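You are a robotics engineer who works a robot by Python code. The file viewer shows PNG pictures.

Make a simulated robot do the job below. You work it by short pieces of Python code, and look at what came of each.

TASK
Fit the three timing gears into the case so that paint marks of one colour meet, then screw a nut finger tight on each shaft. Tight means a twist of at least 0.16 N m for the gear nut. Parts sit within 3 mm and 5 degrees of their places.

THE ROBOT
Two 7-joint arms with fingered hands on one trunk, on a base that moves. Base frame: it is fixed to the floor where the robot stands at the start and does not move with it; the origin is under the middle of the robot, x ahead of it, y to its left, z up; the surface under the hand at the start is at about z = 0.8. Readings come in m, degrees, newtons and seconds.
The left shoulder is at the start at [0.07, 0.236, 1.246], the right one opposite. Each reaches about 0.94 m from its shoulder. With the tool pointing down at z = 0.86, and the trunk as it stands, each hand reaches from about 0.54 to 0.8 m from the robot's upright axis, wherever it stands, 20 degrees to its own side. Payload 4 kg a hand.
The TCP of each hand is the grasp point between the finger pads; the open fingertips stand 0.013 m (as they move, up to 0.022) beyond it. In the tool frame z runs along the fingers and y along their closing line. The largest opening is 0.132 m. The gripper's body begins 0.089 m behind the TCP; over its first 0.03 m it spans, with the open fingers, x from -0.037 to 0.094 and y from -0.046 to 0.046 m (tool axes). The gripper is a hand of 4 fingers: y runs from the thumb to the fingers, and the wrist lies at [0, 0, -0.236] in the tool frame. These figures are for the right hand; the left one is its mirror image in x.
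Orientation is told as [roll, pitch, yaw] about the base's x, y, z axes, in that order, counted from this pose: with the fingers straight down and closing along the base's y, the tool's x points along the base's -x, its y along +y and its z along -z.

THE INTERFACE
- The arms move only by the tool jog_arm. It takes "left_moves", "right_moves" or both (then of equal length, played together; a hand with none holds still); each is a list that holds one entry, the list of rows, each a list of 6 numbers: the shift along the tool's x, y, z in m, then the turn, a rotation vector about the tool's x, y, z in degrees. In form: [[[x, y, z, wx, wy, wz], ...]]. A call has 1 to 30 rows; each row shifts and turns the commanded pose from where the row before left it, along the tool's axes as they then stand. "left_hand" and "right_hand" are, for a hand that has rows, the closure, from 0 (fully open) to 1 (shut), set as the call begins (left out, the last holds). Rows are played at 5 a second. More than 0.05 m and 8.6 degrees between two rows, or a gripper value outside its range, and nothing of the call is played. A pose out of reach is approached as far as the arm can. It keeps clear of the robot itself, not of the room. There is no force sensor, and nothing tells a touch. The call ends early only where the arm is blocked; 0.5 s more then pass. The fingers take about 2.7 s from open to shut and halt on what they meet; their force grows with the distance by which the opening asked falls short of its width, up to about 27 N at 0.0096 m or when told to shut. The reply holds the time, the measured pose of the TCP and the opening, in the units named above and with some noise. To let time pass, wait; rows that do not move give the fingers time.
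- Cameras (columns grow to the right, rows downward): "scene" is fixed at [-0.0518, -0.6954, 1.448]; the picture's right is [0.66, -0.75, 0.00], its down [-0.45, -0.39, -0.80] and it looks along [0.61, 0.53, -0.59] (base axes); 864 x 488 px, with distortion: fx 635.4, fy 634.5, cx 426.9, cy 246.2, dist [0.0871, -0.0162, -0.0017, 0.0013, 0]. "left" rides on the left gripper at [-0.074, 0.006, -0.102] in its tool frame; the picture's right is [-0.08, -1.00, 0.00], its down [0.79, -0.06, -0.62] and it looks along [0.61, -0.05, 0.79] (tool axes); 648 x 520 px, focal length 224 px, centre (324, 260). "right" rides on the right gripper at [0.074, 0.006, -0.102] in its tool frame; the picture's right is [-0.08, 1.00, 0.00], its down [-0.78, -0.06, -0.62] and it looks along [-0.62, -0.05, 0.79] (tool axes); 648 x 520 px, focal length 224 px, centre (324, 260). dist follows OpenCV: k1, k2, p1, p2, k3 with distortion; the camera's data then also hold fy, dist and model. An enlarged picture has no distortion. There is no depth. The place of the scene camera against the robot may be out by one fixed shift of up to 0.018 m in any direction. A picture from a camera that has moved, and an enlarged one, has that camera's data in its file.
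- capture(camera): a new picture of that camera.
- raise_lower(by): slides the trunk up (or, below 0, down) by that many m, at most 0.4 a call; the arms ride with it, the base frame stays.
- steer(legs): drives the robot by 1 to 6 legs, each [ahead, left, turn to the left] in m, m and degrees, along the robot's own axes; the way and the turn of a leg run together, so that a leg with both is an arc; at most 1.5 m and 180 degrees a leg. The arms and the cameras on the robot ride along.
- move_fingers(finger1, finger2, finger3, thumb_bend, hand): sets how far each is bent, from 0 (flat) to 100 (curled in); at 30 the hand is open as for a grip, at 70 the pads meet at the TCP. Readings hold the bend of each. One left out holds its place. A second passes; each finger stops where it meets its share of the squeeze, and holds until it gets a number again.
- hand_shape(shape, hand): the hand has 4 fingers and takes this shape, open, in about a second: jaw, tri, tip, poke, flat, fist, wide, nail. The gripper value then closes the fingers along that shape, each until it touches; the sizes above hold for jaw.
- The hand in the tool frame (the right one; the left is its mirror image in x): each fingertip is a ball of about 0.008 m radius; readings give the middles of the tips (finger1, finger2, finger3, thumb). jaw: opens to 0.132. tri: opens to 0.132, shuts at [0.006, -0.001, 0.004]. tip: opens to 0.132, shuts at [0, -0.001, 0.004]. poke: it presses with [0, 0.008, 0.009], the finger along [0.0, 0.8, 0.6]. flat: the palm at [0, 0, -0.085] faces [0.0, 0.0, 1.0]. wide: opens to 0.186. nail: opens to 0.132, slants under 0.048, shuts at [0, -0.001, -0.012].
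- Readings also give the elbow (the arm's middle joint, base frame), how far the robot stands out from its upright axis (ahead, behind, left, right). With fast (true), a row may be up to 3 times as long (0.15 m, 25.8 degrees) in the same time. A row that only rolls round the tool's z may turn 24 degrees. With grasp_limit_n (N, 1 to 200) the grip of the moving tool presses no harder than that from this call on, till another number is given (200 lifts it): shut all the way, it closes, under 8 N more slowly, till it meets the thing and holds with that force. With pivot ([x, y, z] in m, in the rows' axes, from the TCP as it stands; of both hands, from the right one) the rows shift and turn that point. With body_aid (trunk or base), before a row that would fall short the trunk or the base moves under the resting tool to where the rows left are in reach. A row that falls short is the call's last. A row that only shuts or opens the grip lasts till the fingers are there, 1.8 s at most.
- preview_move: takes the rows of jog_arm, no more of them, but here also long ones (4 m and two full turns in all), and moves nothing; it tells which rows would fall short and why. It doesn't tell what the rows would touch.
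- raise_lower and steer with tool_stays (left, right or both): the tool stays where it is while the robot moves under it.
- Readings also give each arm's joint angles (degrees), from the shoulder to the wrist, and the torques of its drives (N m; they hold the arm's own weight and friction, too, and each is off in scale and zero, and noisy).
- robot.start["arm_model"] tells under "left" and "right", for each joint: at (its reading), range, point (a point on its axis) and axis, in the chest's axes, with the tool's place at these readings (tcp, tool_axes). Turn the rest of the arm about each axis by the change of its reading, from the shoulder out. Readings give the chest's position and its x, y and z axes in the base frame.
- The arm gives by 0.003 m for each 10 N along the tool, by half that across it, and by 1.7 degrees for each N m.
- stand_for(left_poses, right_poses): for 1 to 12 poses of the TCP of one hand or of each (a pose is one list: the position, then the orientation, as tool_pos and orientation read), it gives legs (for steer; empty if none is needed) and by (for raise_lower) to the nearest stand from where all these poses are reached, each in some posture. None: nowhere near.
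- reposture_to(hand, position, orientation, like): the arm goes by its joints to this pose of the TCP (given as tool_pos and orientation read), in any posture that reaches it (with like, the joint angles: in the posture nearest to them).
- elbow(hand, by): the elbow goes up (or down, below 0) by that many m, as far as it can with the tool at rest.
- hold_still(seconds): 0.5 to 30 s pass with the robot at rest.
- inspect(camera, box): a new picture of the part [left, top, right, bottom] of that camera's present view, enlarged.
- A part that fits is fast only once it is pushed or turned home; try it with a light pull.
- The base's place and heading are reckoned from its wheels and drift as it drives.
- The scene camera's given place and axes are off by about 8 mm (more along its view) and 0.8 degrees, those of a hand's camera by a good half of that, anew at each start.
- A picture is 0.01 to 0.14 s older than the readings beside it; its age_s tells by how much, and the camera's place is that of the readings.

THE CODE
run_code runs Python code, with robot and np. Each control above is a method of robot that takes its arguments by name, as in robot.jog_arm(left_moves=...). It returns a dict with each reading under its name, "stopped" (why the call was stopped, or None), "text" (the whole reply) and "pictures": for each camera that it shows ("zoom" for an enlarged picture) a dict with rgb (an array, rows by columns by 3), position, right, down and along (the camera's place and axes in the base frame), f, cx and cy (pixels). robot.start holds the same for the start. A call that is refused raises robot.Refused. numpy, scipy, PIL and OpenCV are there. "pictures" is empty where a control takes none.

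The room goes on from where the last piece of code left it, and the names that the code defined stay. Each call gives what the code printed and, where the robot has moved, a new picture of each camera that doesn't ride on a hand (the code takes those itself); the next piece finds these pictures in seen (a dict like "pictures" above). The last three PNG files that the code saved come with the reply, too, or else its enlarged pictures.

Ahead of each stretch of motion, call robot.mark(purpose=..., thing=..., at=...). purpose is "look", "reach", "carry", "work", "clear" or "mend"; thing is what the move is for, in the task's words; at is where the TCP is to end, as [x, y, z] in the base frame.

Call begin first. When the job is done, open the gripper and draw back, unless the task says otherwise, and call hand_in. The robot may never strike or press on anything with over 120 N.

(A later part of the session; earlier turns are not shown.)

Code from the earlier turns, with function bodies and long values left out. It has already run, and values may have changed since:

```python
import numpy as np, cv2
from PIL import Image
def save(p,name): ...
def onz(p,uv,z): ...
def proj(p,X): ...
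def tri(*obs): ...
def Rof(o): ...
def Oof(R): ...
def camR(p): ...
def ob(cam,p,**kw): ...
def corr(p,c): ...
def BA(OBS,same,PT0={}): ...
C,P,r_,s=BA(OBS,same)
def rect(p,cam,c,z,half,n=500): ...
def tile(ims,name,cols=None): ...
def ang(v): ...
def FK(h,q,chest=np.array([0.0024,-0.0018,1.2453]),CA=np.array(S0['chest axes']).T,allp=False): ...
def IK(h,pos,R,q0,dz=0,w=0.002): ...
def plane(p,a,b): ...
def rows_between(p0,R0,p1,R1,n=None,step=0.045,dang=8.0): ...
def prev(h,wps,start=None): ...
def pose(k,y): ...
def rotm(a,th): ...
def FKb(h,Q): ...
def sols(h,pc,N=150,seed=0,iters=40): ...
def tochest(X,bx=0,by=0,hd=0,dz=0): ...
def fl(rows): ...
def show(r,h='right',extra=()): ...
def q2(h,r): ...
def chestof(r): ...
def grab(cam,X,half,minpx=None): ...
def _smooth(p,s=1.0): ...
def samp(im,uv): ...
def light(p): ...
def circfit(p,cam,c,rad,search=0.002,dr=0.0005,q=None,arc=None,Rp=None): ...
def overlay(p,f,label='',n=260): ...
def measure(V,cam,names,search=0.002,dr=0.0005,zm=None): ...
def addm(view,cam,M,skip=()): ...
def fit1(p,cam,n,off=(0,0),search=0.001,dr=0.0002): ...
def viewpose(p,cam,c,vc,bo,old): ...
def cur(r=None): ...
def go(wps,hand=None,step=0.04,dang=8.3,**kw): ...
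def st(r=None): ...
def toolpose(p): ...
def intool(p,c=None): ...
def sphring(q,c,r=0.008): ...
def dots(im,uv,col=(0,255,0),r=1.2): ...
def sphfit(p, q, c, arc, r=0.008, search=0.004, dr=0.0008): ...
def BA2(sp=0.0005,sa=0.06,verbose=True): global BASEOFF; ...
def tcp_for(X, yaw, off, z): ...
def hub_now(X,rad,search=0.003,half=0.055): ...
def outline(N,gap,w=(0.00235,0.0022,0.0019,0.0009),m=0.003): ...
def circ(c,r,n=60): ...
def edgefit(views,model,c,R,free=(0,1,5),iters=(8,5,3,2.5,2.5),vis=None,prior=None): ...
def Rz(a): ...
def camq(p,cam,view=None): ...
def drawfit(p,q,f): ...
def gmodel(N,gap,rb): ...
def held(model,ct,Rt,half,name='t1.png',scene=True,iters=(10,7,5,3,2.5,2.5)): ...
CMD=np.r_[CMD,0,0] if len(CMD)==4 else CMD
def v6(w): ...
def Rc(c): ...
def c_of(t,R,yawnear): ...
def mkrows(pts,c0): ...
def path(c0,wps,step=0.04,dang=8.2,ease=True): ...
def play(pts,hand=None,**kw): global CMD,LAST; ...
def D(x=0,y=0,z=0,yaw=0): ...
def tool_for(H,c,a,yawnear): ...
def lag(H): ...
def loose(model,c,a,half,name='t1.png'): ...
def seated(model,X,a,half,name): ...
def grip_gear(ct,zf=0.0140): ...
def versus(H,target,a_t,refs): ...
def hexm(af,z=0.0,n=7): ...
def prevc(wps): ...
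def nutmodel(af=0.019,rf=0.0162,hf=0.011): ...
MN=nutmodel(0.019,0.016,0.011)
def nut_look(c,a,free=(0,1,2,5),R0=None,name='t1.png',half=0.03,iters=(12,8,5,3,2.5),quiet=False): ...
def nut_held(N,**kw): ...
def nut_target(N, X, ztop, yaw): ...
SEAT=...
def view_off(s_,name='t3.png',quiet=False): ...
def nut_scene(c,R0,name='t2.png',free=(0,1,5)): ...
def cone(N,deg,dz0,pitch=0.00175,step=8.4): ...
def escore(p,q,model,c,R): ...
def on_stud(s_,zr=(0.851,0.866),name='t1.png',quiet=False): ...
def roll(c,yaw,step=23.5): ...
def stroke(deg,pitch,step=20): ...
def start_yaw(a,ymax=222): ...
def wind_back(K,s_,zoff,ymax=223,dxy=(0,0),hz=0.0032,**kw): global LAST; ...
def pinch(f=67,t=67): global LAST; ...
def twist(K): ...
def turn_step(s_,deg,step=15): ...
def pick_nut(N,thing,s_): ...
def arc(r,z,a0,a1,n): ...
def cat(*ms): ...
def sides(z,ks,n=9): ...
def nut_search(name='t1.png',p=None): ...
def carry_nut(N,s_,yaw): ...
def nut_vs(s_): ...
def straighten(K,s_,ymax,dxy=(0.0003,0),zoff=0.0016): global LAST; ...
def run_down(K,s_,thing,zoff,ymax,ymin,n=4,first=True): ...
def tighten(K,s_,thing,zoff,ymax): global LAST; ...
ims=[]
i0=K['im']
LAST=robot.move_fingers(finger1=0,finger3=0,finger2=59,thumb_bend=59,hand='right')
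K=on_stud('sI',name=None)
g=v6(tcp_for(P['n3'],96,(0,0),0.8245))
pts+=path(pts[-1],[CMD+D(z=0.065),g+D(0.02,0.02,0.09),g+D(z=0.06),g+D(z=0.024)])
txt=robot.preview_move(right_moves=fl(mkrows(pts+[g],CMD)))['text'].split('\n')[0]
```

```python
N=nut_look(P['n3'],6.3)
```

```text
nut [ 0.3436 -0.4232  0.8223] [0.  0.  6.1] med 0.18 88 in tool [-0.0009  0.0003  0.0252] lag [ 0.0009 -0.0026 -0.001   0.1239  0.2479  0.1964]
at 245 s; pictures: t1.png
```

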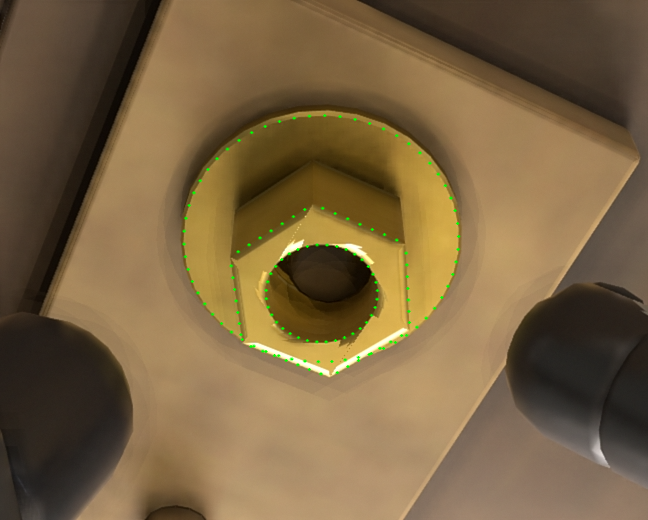

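```python
ct=N['ct']; sh=Rc(CMD)@np.array([ct[0],ct[1],0]); dz=ct[2]-0.003+0.0007; g=CMD+D(sh[0],sh[1]-0.0005,-dz)
play([g+D(z=dz*0.65),g+D(z=dz*0.3),g+D(z=0.002),g]); st()
N=nut_look(P['n3'],6.3)
```

```text
t 246.5 cmd [ 0.3427 -0.4212  0.8256 96.      0.      0.    ] meas [0.3423, -0.4226, 0.8237] [0.1, -0.3, 95.7] w 0.1192 
  tips [[0.0237, 0.1029, -0.0118], [-0.0004, 0.0258, 0.0065], [-0.0237, 0.1029, -0.0128], [-0.0003, -0.0275, 0.0042]] bend [1.0, 59.0, 1.0, 59.0] 
  q [88.1, 96.3, -119.7, 122.2, -62.3, -15.8, -66.0] tau [3.35, -0.2, 9.44, 1.46, 0.04, -0.11, -0.12]
nut [ 0.3431 -0.4202  0.8211] [0. 0. 6.] med 0.26 39 in tool [-0.0028 -0.0013  0.0033] lag [-0.0007 -0.0019 -0.0012 -0.0795  0.1858  0.1475]
at 247 s; pictures: scene, t1.png
```

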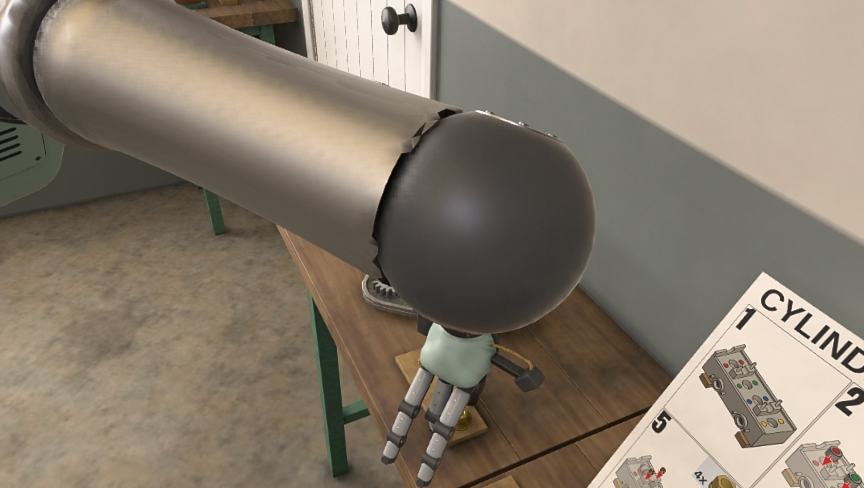

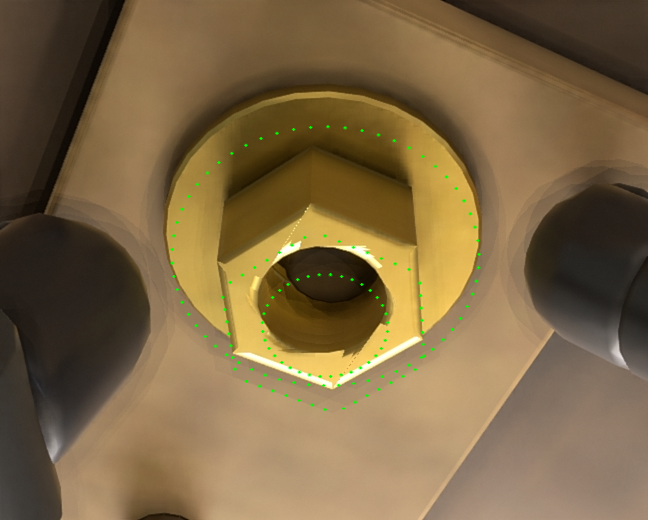

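```python
t,R=N['t'],N['R']
N=nut_look(t+R@[0.0,-0.001,0.0025],6.1,iters=(14,10,6,4,3,2.5))
```

```text
nut [ 0.3434 -0.4233  0.8211] [0.  0.  6.2] med 0.25 87 in tool [ 0.0003 -0.0013  0.0033] lag [-0.0007 -0.0019 -0.0012 -0.0795  0.1858  0.1475]
at 247 s; pictures: t1.png
```

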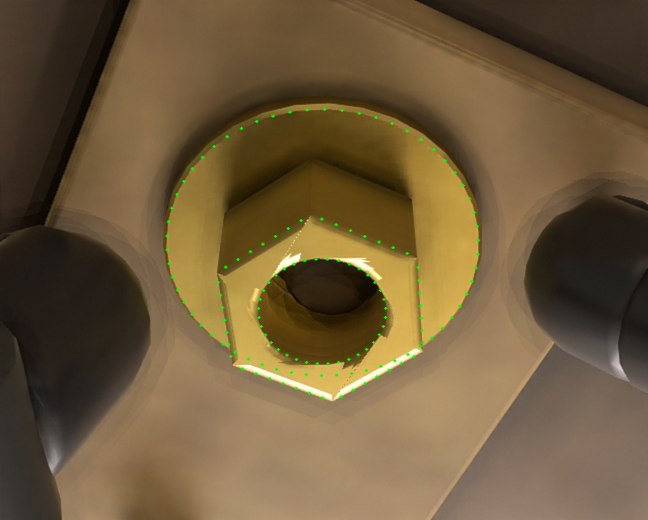

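```python
pinch(67,66)
tp=LAST['right_fingertips']; assert 0.030<tp[1][1]-tp[3][1]<0.036
robot.mark(purpose='carry',thing='third nut',at=[float(P['sB'][0]),float(P['sB'][1]),0.865])
c=CMD.copy(); play([c+D(z=z) for z in (0.004,0.012,0.020,0.028)]); st()
```

```text
pinch [-0.0004, 0.0159, 0.0068] [-0.0003, -0.0174, 0.0034] [1.0, 65.0, 1.0, 66.0] [3.79, -0.56, 9.9, 1.09, 0.27, -0.09, 0.01]
t 249.1 cmd [ 0.3427 -0.4212  0.8536 96.      0.      0.    ] meas [0.3401, -0.423, 0.8507] [0.1, -0.3, 95.7] w 0.1078 
  tips [[0.0237, 0.1029, -0.0118], [-0.0004, 0.0159, 0.0068], [-0.0237, 0.1029, -0.0128], [0.0002, -0.0159, 0.0027]] bend [1.0, 64.0, 1.0, 66.0] 
  q [89.6, 98.7, -115.3, 125.0, -68.3, -14.2, -64.4] tau [3.45, -1.01, 10.64, 1.11, -0.16, 0.09, 0.05]
at 249 s; pictures: scene
```

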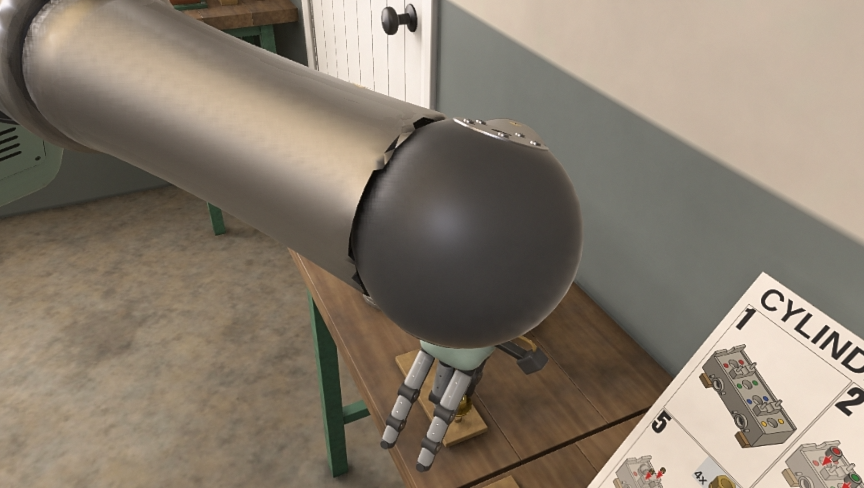

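```python
N=nut_search()
```

```text
[0.6265 0.0008 0.0016 4.    ] nut [ 0.3422 -0.4235  0.851 ] [ 0.3 -5.   8.4] tilt 5.0 med 0.17 68 in tool [0.0009 0.0009 0.0003]
at 249 s; pictures: t1.png
```

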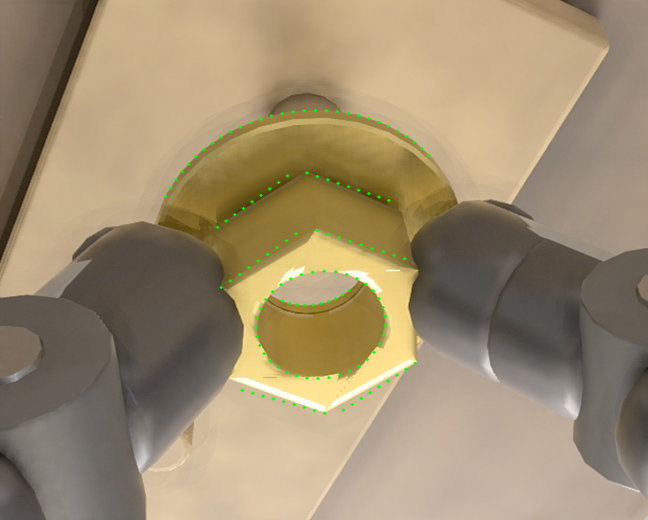

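```python
N['ct']=np.array([0.0,0.0009,0.0016])
carry_nut(N,'sB',203)
```

```text
[  0.5439  -0.314    0.8715 202.7749  -4.5627  -2.1579]
every row is in reach
t 252.4 cmd [  0.5439  -0.314    0.8715 202.7749  -4.5627  -2.1579] meas [0.5427, -0.3165, 0.8684] [5.0, 0.3, -157.6] w 0.1076 
  tips [[0.0237, 0.1029, -0.0118], [-0.0004, 0.0159, 0.0068], [-0.0237, 0.1029, -0.0128], [0.0002, -0.0159, 0.0027]] bend [1.0, 64.0, 1.0, 66.0] 
  q [89.8, 59.6, -109.7, 100.2, -72.2, -8.2, -154.3] tau [12.98, 0.08, 12.32, 0.23, -0.02, -0.26, 0.08]
at 252 s; pictures: scene
```

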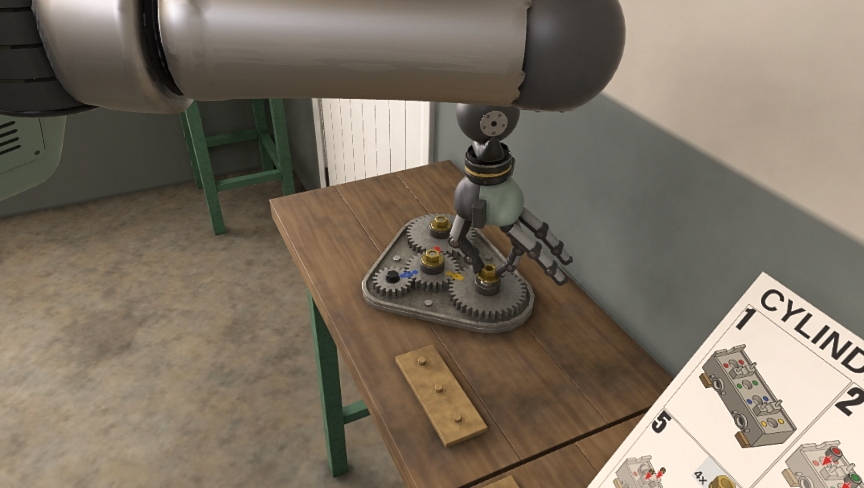

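```python
N,c,b,bs=nut_vs('sB')
```

```text
[0.6765 0.0008 0.002  4.    ] nut [ 0.5439 -0.3175  0.8658] [  0.    0.4 111. ] tilt 0.4 med 0.33 79 in tool [-0.0011  0.0008  0.0035]
 gear seen off by mm [ 1.84 -0.58 -0.29] angle 101.33 med 0.28 274
nut top [ 0.5421 -0.3169  0.866 ] bottom centre [ 0.5421 -0.317   0.8531] to go mm [2.24 2.12]
 scene nut [ 0.5418 -0.3172  0.866 ] [  0.    0.4 111.7] 0.33 83
 across the scene view: hand 0.57 scene 0.63  along: hand 3.03 scene 3.43
at 252 s; pictures: t1.png, t2.png
```

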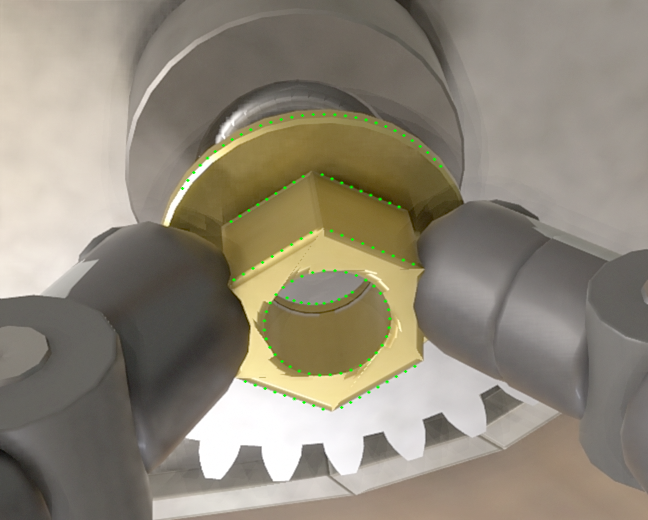

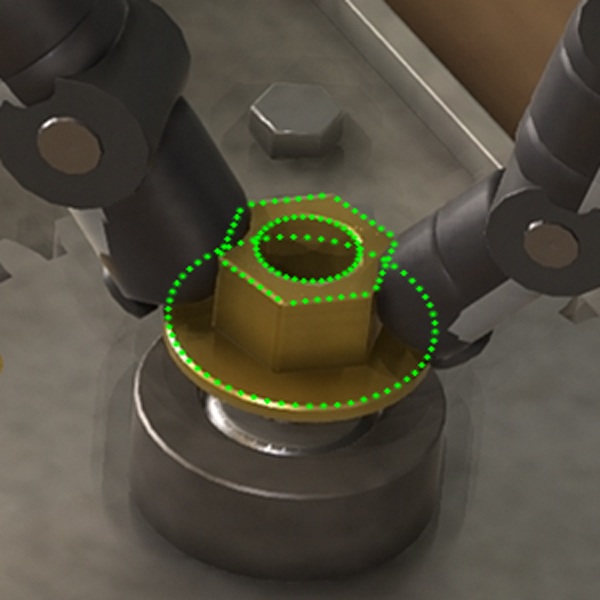

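```python
dxy=(P['sB']-(0.6*b+0.4*bs))[:2]; dz=c[2]-0.8632; c0=CMD+D(dxy[0],dxy[1])
r=play([(CMD+c0)/2+D(z=0.0008),c0+D(z=0.0008),c0,c0+D(z=-dz*0.5),c0+D(z=-dz)]); st()
N,c,b,bs=nut_vs('sB')
```

```text
t 253.7 cmd [  0.5463  -0.3117   0.8687 202.7749  -4.5627  -2.1579] meas [0.5451, -0.3121, 0.8685] [4.9, 0.3, -157.2] w 0.1075 
  tips [[0.0237, 0.1029, -0.0118], [-0.0004, 0.0159, 0.0068], [-0.0237, 0.1029, -0.0128], [0.0002, -0.0159, 0.0027]] bend [1.0, 64.0, 1.0, 66.0] 
  q [89.6, 59.0, -109.6, 99.7, -72.0, -8.2, -154.6] tau [12.15, -1.45, 12.07, 0.08, 0.13, 0.01, -0.08]
[0.6988 0.0008 0.002  2.    ] nut [ 0.5473 -0.316   0.8657] [ -1.6  -0.4 110.9] tilt 1.6 med 0.18 75 in tool [0.0002 0.001  0.0018]
 gear seen off by mm [-1.16  0.79  0.29] angle 100.79 med 0.41 87
nut top [ 0.5485 -0.3168  0.8654] bottom centre [ 0.5488 -0.3166  0.8524] to go mm [-4.42  1.72]
 scene nut [ 0.5475 -0.3172  0.8654] [ -1.6  -0.4 112.1] 0.24 34
 across the scene view: hand 3.84 scene 3.62  along: hand -2.78 scene -1.82
at 254 s; pictures: scene, t1.png, t2.png
```

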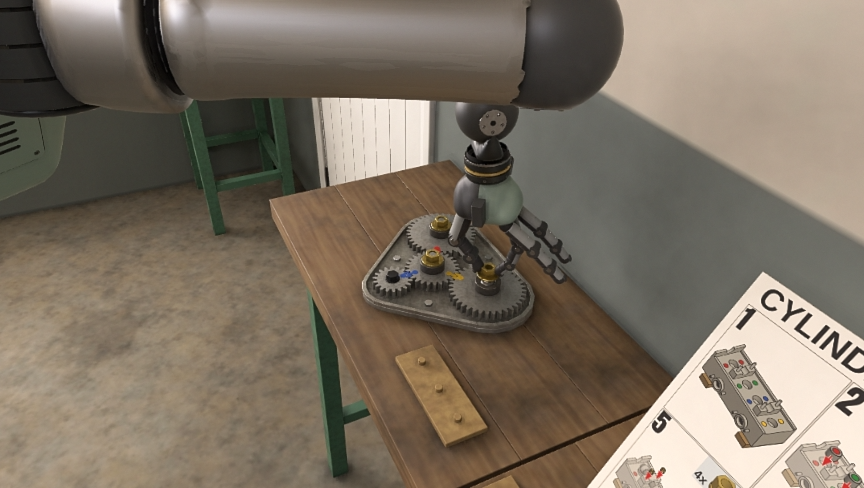

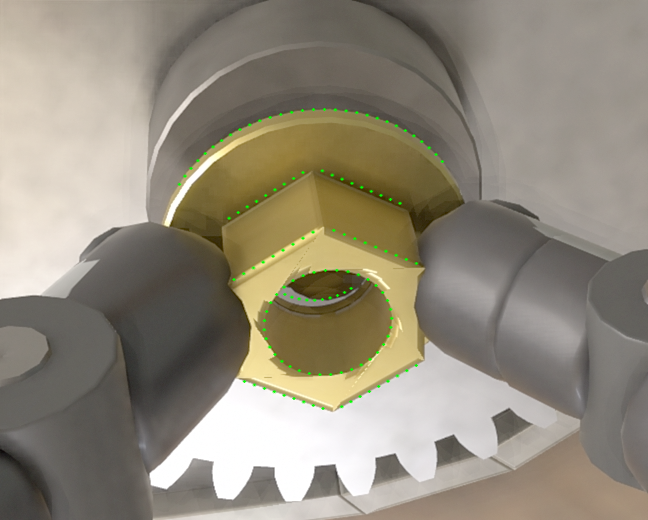

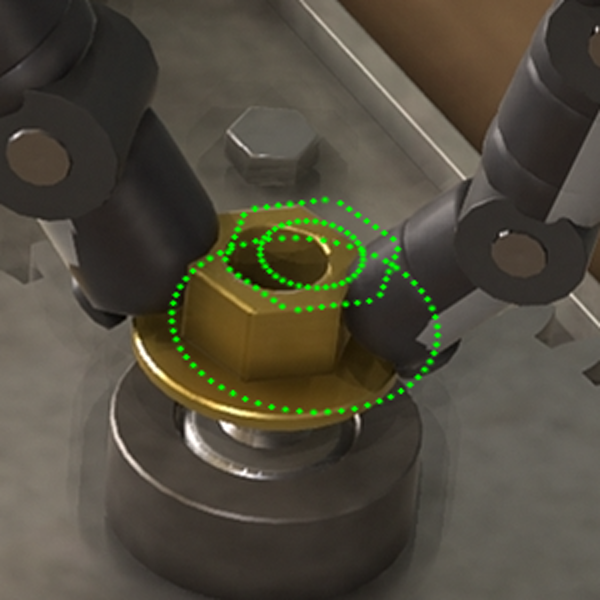

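```python
def view_off(s_,name='t3.png',quiet=False):
    model,c,a,half=SEAT[s_]; model=(model[0][:-80],model[1][:-80])
    p=grab('right',c,half); q=camq(p,'right'); v=[(p,q)]; sub=(model[0][::2],model[1][::2]); im=_smooth(p,2.0); R0=Rz(a)
    def sc(dx,dy):
        X=c+[dx,dy,0]+sub[0]@R0.T; Nn=sub[1]@R0.T; g=np.linalg.norm(samp(im,proj(q,X+Nn*0.0005))-samp(im,proj(q,X-Nn*0.0005)),axis=1); return np.mean(g/(g+15))
    G=np.arange(-0.005,0.0051,0.0007); _,dx,dy=max((sc(x,y),x,y) for x in G for y in G)
    f=edgefit(v,model,c+[dx,dy,0],R0,free=(0,1,5),iters=(6,5)); f=edgefit(v,model,f['c'],f['R'],free=(0,1,2,5),iters=(5,4,3,2.5))
    if not quiet or f['n']<150: print(' gear seen off by mm',np.round((f['c']-c)*1e3,2),'angle',np.round(f['e'][2],2),'med',round(f['med'],2),f['n'])
    if name: Image.fromarray(drawfit(*v[0],f)).save(name)
    return f['c']-c
N,c,b,bs=nut_vs('sB'); print('lag',c_of(N['t'],N['R'],CMD[3])-CMD)
```

```text
[0.6981 0.0008 0.002  2.    ] nut [ 0.5473 -0.316   0.8657] [ -1.2  -0.  111.2] tilt 1.2 med 0.17 83 in tool [0.0002 0.0009 0.0018]
 gear seen off by mm [ 1.8  -2.55 -1.18] angle 100.48 med 0.28 276
nut top [ 0.5455 -0.3134  0.8669] bottom centre [ 0.5458 -0.3133  0.8539] to go mm [-1.43 -1.57]
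 scene nut [ 0.546  -0.3132  0.8669] [ -1.2  -0.  112.9] 0.39 30
 across the scene view: hand -0.54 scene -0.45  along: hand -2.06 scene -2.61
lag [ 0.0004 -0.0034 -0.0013  0.1601  0.1563 -0.1796]
at 254 s; pictures: t1.png, t2.png
```

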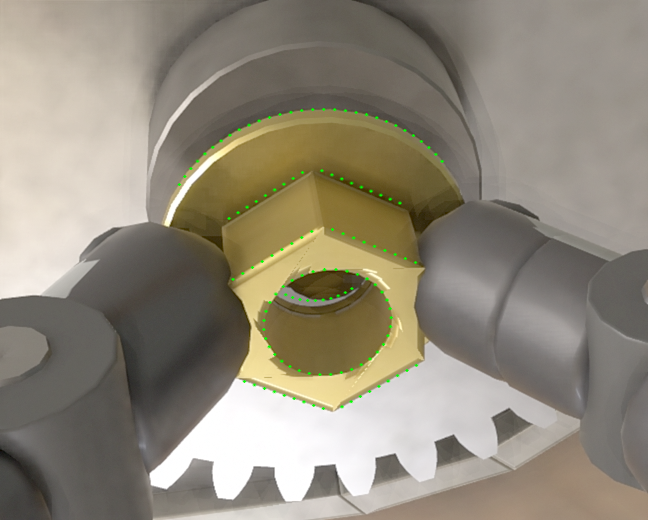

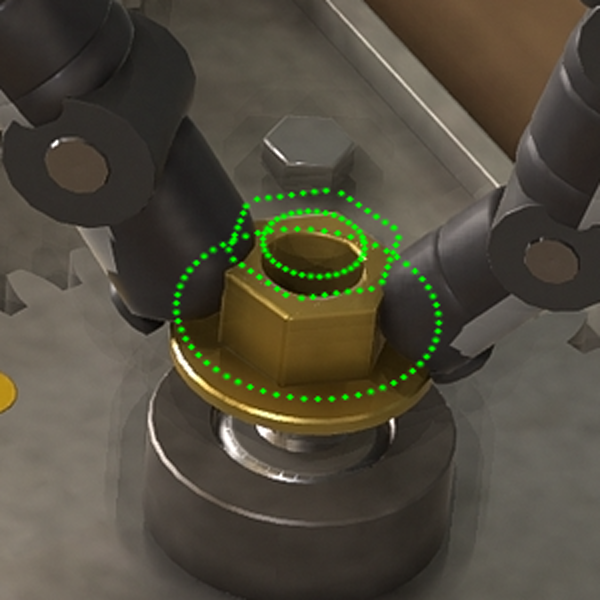

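```python
def nut_both(s_):
    N=nut_search(); off=view_off(s_,name=None); p=N['p']; q=camq(p,'right'); q['position']=q['position']-off
    c=N['f']['c']-off; R0=N['f']['R']; s=grab('scene',c-[0,0,0.008],0.02); qs=camq(s,'scene'); d=(c-q['position'])/np.linalg.norm(c-q['position'])
    _,u=max((escore(s,qs,MN,c+d*u,R0),u) for u in np.arange(-0.004,0.0041,0.0002))
    f=edgefit([(p,q),(s,qs)],MN,c+d*u,R0,free=range(6),iters=(4,3,2.5,2.5)); c=f['c']; b=c-f['R'][:,2]*0.013
    t=N['t']-off; N['ct']=N['R'].T@(c-t); N['Rt']=N['R'].T@f['R']
    print('shift along the sight',round(u*1e3,1),'top',c,np.round(f['e'],1),round(f['med'],2),f['n'],'bottom to go mm',np.round((P[s_]-b)[:2]*1e3,2),'in tool',N['ct'],'true lag',t-CMD[:3])
    Image.fromarray(drawfit(p,q,f)).save('t1.png'); Image.fromarray(cv2.resize(drawfit(s,qs,f)[93:393,282:582],None,fx=2,fy=2,interpolation=cv2.INTER_CUBIC)).save('t2.png')
    return N,c,b
N,c,b=nut_both('sB')
```

```text
[0.6971 0.0008 0.002  2.    ] nut [ 0.5473 -0.3161  0.8657] [ -1.7  -0.5 110.9] tilt 1.8 med 0.18 75 in tool [0.0002 0.001  0.0018]
 gear seen off by mm [ 1.82 -2.56 -1.18] angle 100.48 med 0.27 271
shift along the sight 2.0 top [ 0.5444 -0.3141  0.8651] [  0.   -0.9 110.2] 0.32 143 bottom to go mm [-0.03 -1.  ] in tool [-0.001   0.001   0.0035] true lag [-0.0014 -0.0008 -0.0001]
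at 254 s; pictures: t1.png, t2.png
```

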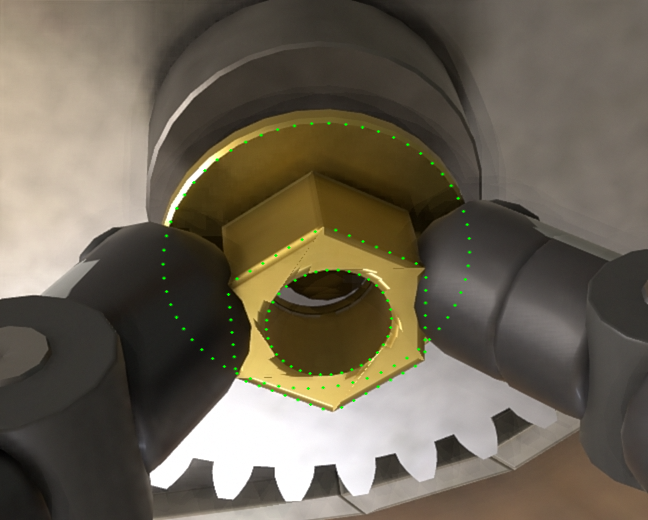

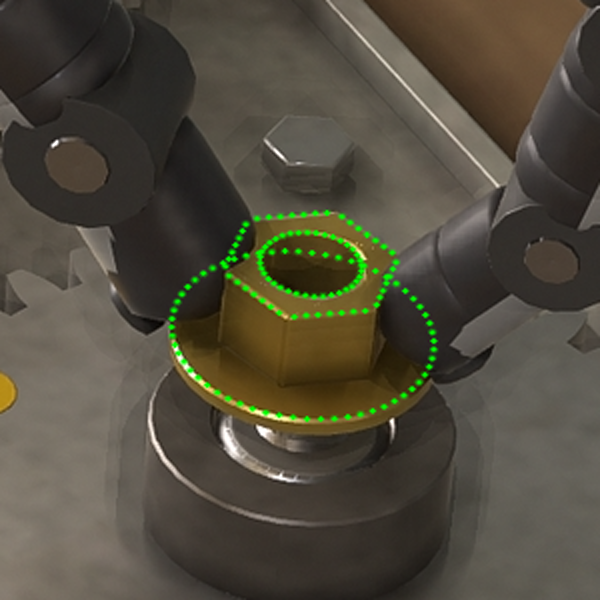

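```python
c0=CMD+D(0,-0.0009)
r=play([c0,c0+D(z=-0.001),c0+D(z=-0.0024)]); st()
```

```text
t 254.6 cmd [  0.5463  -0.3126   0.8663 202.7749  -4.5627  -2.1579] meas [0.5443, -0.3138, 0.8643] [4.9, 0.4, -157.1] w 0.1075 
  tips [[0.0237, 0.1029, -0.0118], [-0.0004, 0.0159, 0.0068], [-0.0237, 0.1029, -0.0128], [0.0002, -0.0159, 0.0027]] bend [1.0, 64.0, 1.0, 66.0] 
  q [89.3, 59.1, -109.7, 99.5, -71.6, -8.3, -154.9] tau [12.74, 0.05, 11.93, -0.06, 0.03, -0.23, -0.04]
at 255 s; pictures: scene
```

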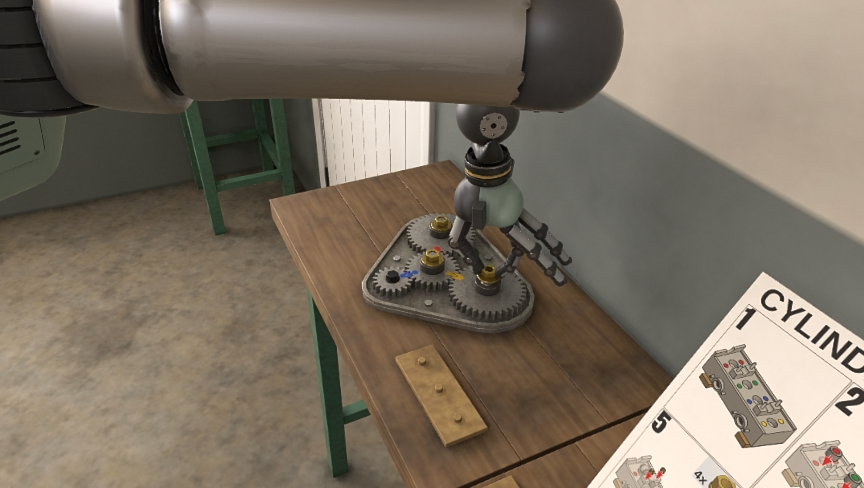

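```python
N,c,b=nut_both('sB')
```

```text
[0.6864 0.0008 0.002  2.    ] nut [ 0.547  -0.3147  0.8629] [ -1.7  -0.4 111.2] tilt 1.8 med 0.16 85 in tool [0.0001 0.0009 0.0018]
 gear seen off by mm [ 1.59  0.02 -1.01] angle 101.32 med 0.34 272
shift along the sight 2.2 top [ 0.5443 -0.3153  0.8622] [ -0.   -0.4 111.2] 0.31 154 bottom to go mm [0.11 0.28] in tool [-0.0011  0.0009  0.0036] true lag [-0.0015 -0.0012 -0.0006]
at 255 s; pictures: t1.png, t2.png
```

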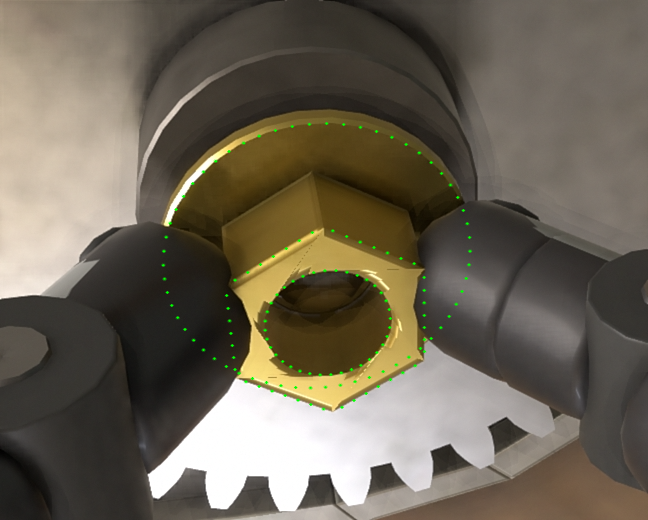

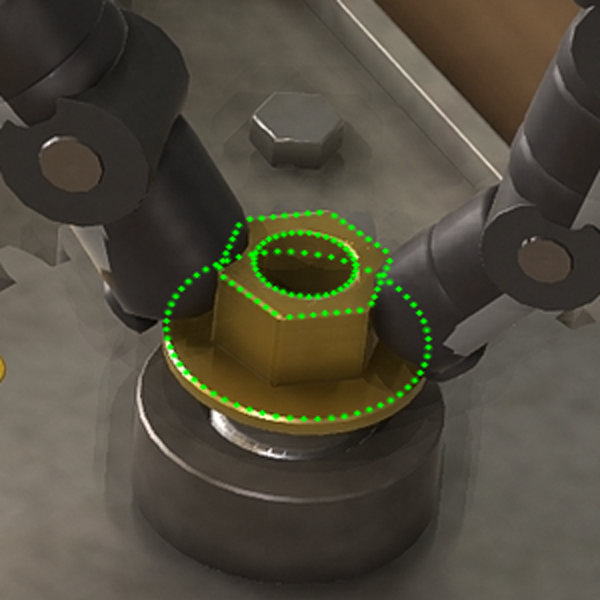

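```python
pts=cone(N,-250,0.0010); txt=robot.preview_move(right_moves=fl(mkrows(pts,CMD)))['text'].split('\n')[0]; print(txt); assert 'every row' in txt
robot.mark(purpose='work',thing='third nut',at=list(map(float,pts[-1][:3])))
r=play(pts); st()
K=on_stud('sB'); save(grab('scene',P['sB'],0.02),'t2.png')
```

```text
every row is in reach
t 261.0 cmd [  0.5441  -0.3141   0.864  -47.2251   3.5883  -3.5495] meas [0.5432, -0.3146, 0.861] [5.2, 0.2, -47.3] w 0.1089 
  tips [[0.0237, 0.1029, -0.0118], [-0.0009, 0.0148, 0.0049], [-0.0237, 0.1029, -0.0128], [0.0003, -0.0167, 0.0034]] bend [1.0, 66.0, 1.0, 67.0] 
  q [79.9, 66.3, -96.7, 100.3, -69.6, -6.6, 87.9] tau [10.7, 2.48, 10.54, 0.11, -0.27, -0.08, 0.12]
 gear seen off by mm [ 0.75 -1.54 -1.06] angle 101.21 med 0.29 263
nut top 0.8600 (by size 0.8600) flats 51.4 xy [-0.  0.] med 0.22 | tool-stud mm [-2.   0.6] tool z 0.8636 (cmd 0.8640) yaw -47.2
at 261 s; pictures: scene, t1.png, t2.png
```

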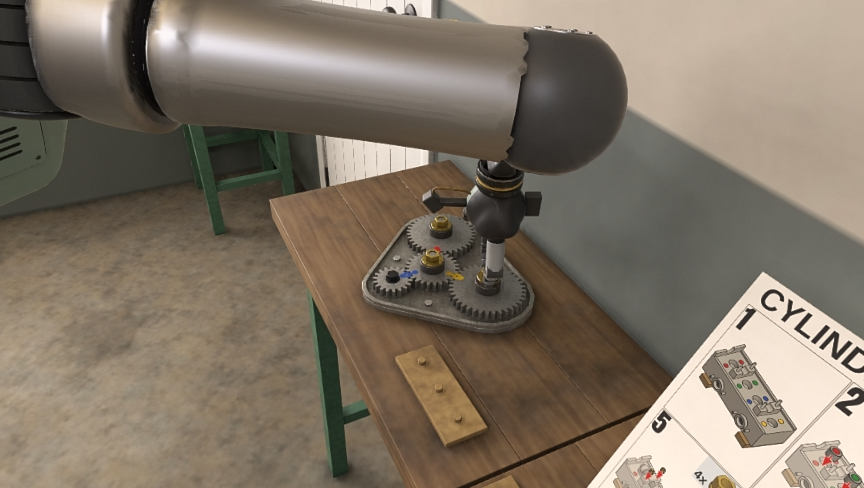

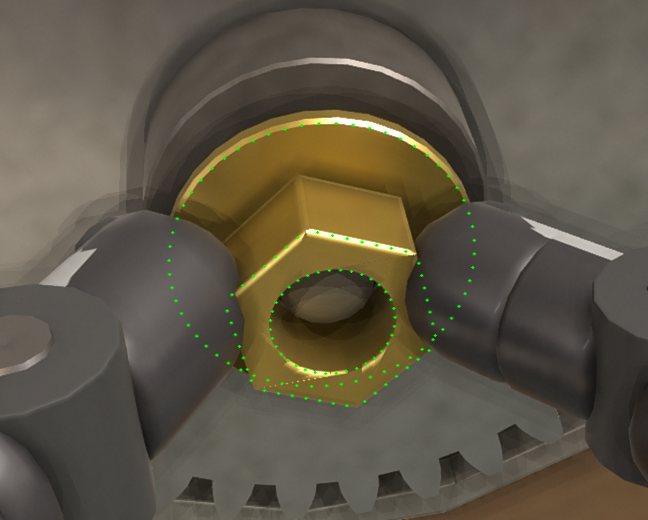

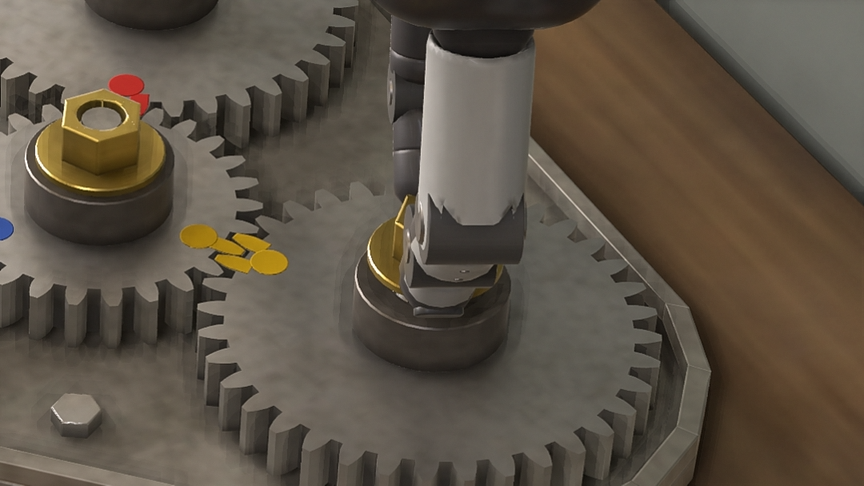

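```python
robot.mark(purpose='work',thing='third nut',at=[float(P['sB'][0]),float(P['sB'][1]),0.863])
straighten(K,'sB',210,dxy=(0.0013,0.0008),zoff=-0.0008)
```

```text
t 265.5 cmd [  0.5456  -0.3141   0.864  201.0201   0.       0.    ] meas [0.543, -0.3164, 0.8616] [-0.4, 0.1, -159.0] w 0.1192 
  tips [[0.0237, 0.1029, -0.0118], [0.0002, 0.0269, 0.0062], [-0.0237, 0.1029, -0.0128], [0.0008, -0.0278, 0.0029]] bend [1.0, 59.0, 1.0, 59.0] 
  q [98.2, 59.1, -121.9, 98.5, -64.5, 0.7, -154.6] tau [12.63, -2.1, 12.21, -0.03, 0.09, -0.08, 0.03]
at 265 s; pictures: scene
```

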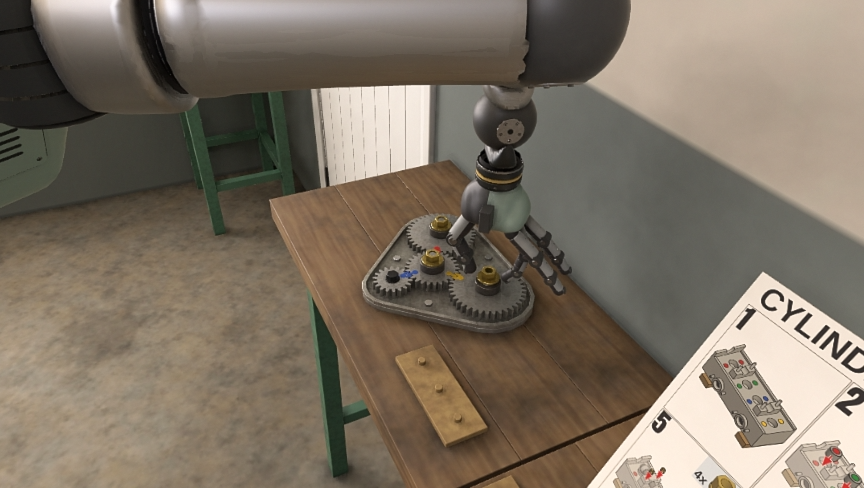

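```python
K=on_stud('sB')
```

```text
gear seen off by mm [ 1.28 -0.52 -0.58] angle 100.42 med 0.32 305
nut top 0.8600 (by size 0.8601) flats 51.5 xy [ 0.1 -0.1] med 0.28 | tool-stud mm [-1.4 -0.1] tool z 0.8628 (cmd 0.8640) yaw 201.1
at 265 s; pictures: t1.png
```

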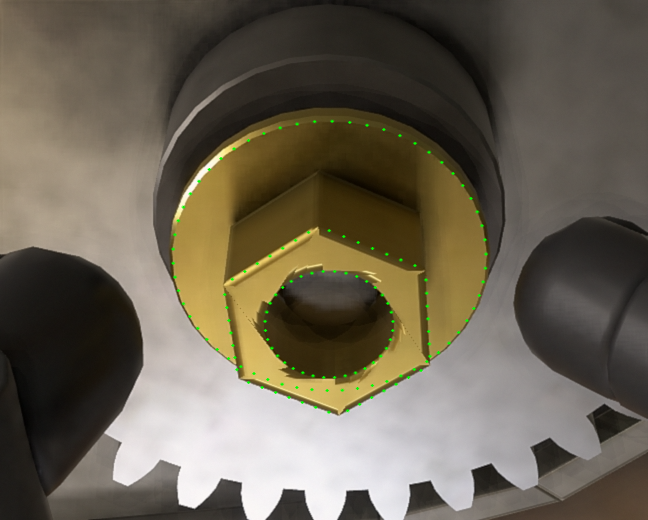

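```python
play([CMD+D(0.0012,0.0001,0.0003)])
K=run_down(K,'sB','third nut',-0.0011,210,-110)
save(grab('scene',P['sB'],0.02),'t2.png')
```

```text
pinch [-0.0003, 0.0177, 0.0064] [-0.0001, -0.0161, 0.0043] [1.0, 63.0, 1.0, 67.0] [12.83, -2.68, 11.34, -0.63, 0.31, -0.28, 0.04]
nut top 0.8585 (by size 0.8583) flats 49.9 xy [-0.  -0.1] med 0.21 | tool-stud mm [-0.3 -0.8] tool z 0.8618 (cmd 0.8628) yaw -110.3
  stroke 311 twist 10.2 sank 1.47 tau7 0.01 q7 151.6 stopped None
 pinch [-0.0002, 0.0162, 0.0075] [0.0003, -0.0163, 0.0044] [1.0, 64.0, 1.0, 68.0] [11.73, -2.45, 10.3, -0.6, -0.11, -0.32, 0.02]
nut top 0.8571 (by size 0.8568) flats 45.6 xy [ 0.  -0.2] med 0.17 | tool-stud mm [ 1.  -0.2] tool z 0.8606 (cmd 0.8613) yaw -110.4
  stroke 310 twist 6.0 sank 1.39 tau7 -0.05 q7 151.2 stopped None
 pinch [0.0004, 0.0176, 0.0062] [-0.0004, -0.0166, 0.0034] [1.0, 64.0, 1.0, 67.0] [11.74, -2.53, 10.62, -0.28, -0.13, -0.14, 0.09]
nut top 0.8555 (by size 0.8554) flats 39.4 xy [ 0.1 -0.1] med 0.34 | tool-stud mm [-0.3  0.7] tool z 0.8592 (cmd 0.8599) yaw -110.2
  stroke 305 twist -0.4 sank 1.61 tau7 -0.01 q7 151.5 stopped None
 pinch [-0.0002, 0.0174, 0.0068] [-0.0005, -0.0158, 0.0055] [1.0, 63.0, 1.0, 68.0] [12.31, -2.65, 11.1, -0.61, 0.12, -0.45, 0.06]
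nut top 0.8543 (by size 0.8544) flats 12.9 xy [-0.   0.1] med 0.34 | tool-stud mm [-0.7  0.7] tool z 0.8572 (cmd 0.8585) yaw -84.4
  stroke 273 twist 7.3 sank 1.24 tau7 -0.05 q7 126.3 stopped None
at 300 s; pictures: scene, t1.png, t2.png
```

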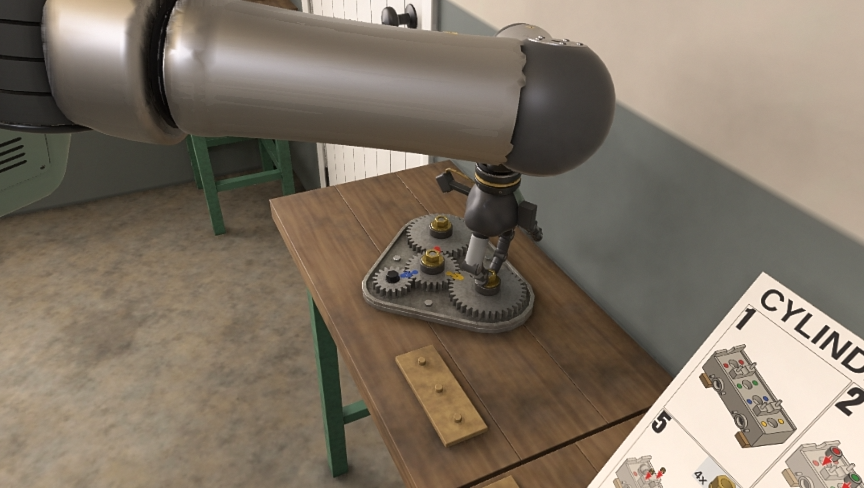

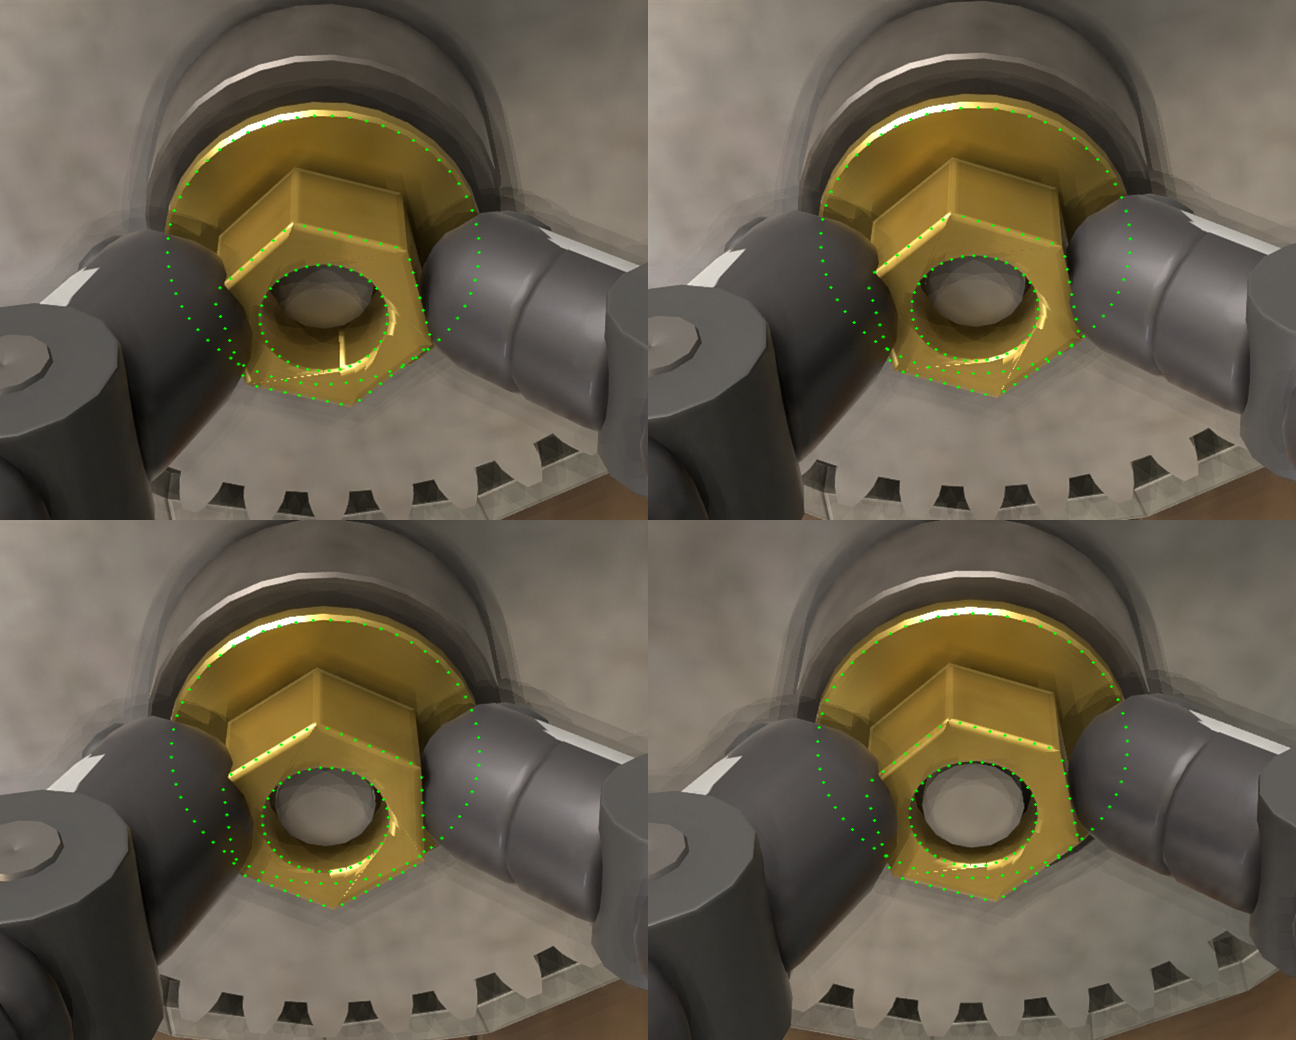

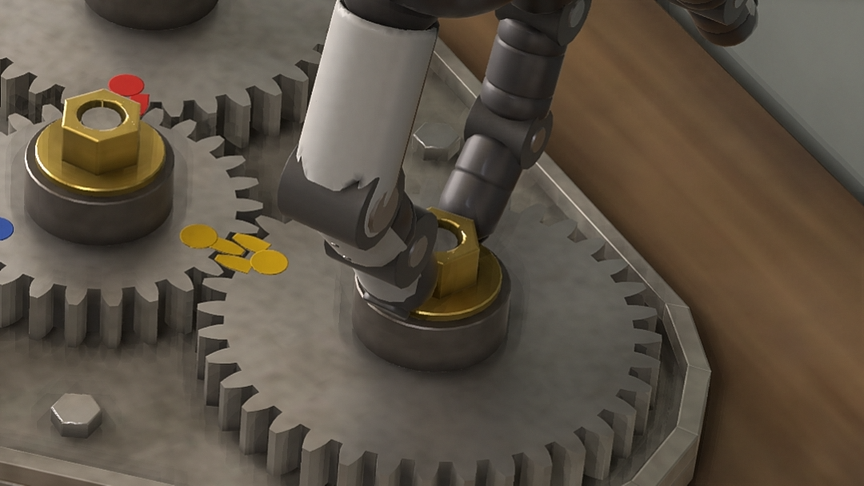

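```python
robot.mark(purpose='work',thing='third nut',at=[float(CMD[0]),float(CMD[1]),0.8575])
wind_back(K,'sB',-0.0012,ymax=170,hz=0.0023); K0=on_stud('sB',name=None,quiet=True)
e=0.8565-K0['t'][2]; exy=(P['sB']-K0['t'])[:2]
g=CMD+D(*(exy*0.7 if np.linalg.norm(exy)>0.001 else (0,0)),e if abs(e)>0.0006 else 0); print('adjust',g-CMD)
play([g]*10,hand=1.0); st(); K=on_stud('sB',name=None,quiet=True); tile([K0['im'],K['im']],'t1.png')
```

```text
nut top 0.8542 (by size 0.8546) flats 13.1 xy [ 0.2 -0.2] med 0.25 | tool-stud mm [1.4 1.2] tool z 0.8556 (cmd 0.8578) yaw 162.6
adjust [-0.001  -0.0009  0.0009  0.      0.      0.    ]
t 305.8 cmd [  0.5459  -0.3149   0.8587 162.5345   0.       0.    ] meas [0.546, -0.3162, 0.8557] [0.7, 0.0, 162.3] w 0.0156 
  tips [[0.0235, 0.0825, 0.002], [-0.0003, 0.0168, 0.0061], [-0.0234, 0.0841, 0.0015], [-0.0004, -0.0162, 0.0028]] bend [22.0, 65.0, 18.0, 66.0] 
  q [96.4, 58.6, -119.2, 97.9, -66.5, -0.3, -115.9] tau [12.8, -2.3, 12.71, -0.21, 0.57, 0.0, 0.04]
nut top 0.8543 (by size 0.8545) flats 12.0 xy [ 0.1 -0.3] med 0.22 | tool-stud mm [-0.1  0.1] tool z 0.8569 (cmd 0.8587) yaw 162.5
at 306 s; pictures: scene, t1.png
```

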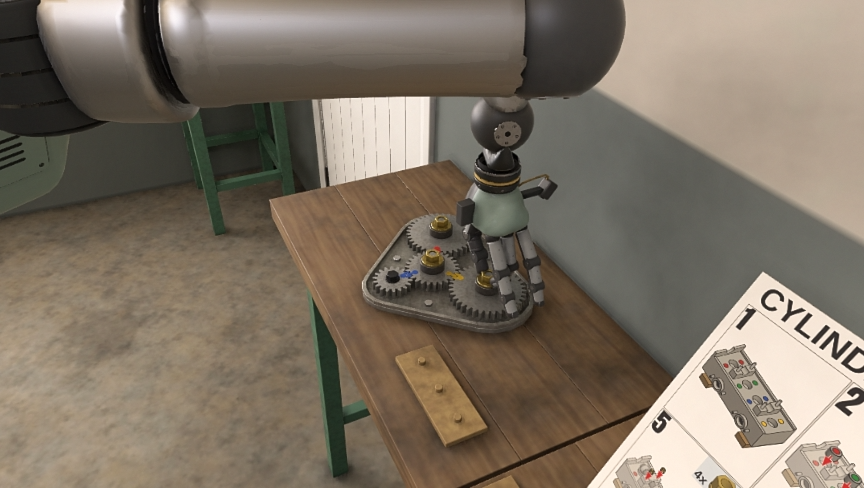

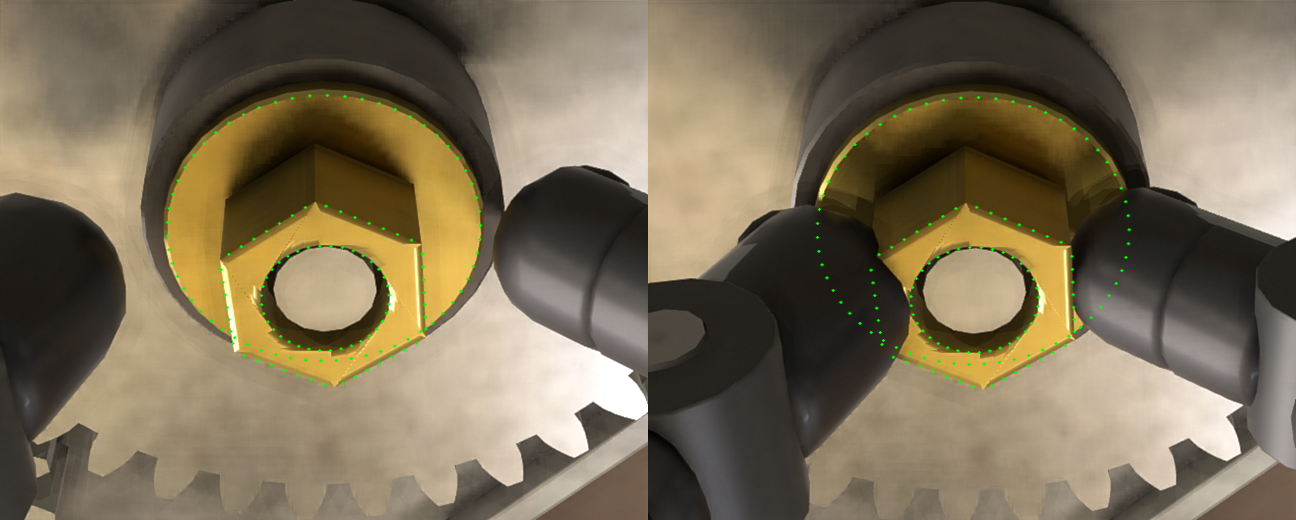

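```python
ims=[]
for deg in (56,20,14,12,10):
    K=turn_step('sB',deg,step=12); ims.append(K['im'])
    if twist(K)>12 or (LAST['right_joint torques'][6]>0.45 and twist(K)>7.5): break
tile(ims[-3:],'t1.png'); st()
```

```text
nut top 0.8538 (by size 0.8542) flats 16.1 xy [-0.  -0.3] med 0.31 | tool-stud mm [ 0. -0.] tool z 0.8567 (cmd 0.8584) yaw 106.4
   cmd yaw 106.5 meas -0.2 twist -0.3 tau7 0.12 tips [0.0001, 0.0171, 0.0049] [-0.0004, -0.0162, 0.0028]
nut top 0.8538 (by size 0.8541) flats 58.8 xy [ 0.  -0.2] med 0.22 | tool-stud mm [ 0.  -0.5] tool z 0.8567 (cmd 0.8583) yaw 86.6
   cmd yaw 86.5 meas -0.0 twist 2.2 tau7 0.32 tips [0.0003, 0.0171, 0.0068] [-0.0004, -0.0162, 0.0028]
nut top 0.8539 (by size 0.8542) flats 46.8 xy [-0.1 -0.2] med 0.22 | tool-stud mm [-0.2 -0.8] tool z 0.8568 (cmd 0.8582) yaw 72.9
   cmd yaw 72.5 meas +0.2 twist 3.9 tau7 0.52 tips [0.0003, 0.0171, 0.0068] [-0.0004, -0.0162, 0.0028]
nut top 0.8539 (by size 0.8543) flats 44.5 xy [-0.1 -0.2] med 0.20 | tool-stud mm [0.  0.5] tool z 0.8570 (cmd 0.8582) yaw 60.9
   cmd yaw 60.5 meas +0.3 twist 13.5 tau7 0.51 tips [0.0003, 0.0171, 0.0068] [-0.0004, -0.0162, 0.0028]
t 309.5 cmd [ 0.5459 -0.3149  0.8582 60.5345  0.      0.    ] meas [0.5463, -0.3145, 0.8553] [0.3, 0.3, 60.8] w 0.0155 
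  tips [[0.0225, 0.078, 0.0033], [0.0003, 0.0171, 0.0068], [-0.0234, 0.0841, 0.0015], [-0.0004, -0.0162, 0.0028]] bend [27.0, 64.0, 18.0, 66.0] 
  q [91.1, 60.6, -110.2, 97.5, -70.9, -1.7, -16.3] tau [11.12, 1.7, 10.5, -0.11, -0.71, -0.27, 0.51]
at 309 s; pictures: scene, t1.png
```

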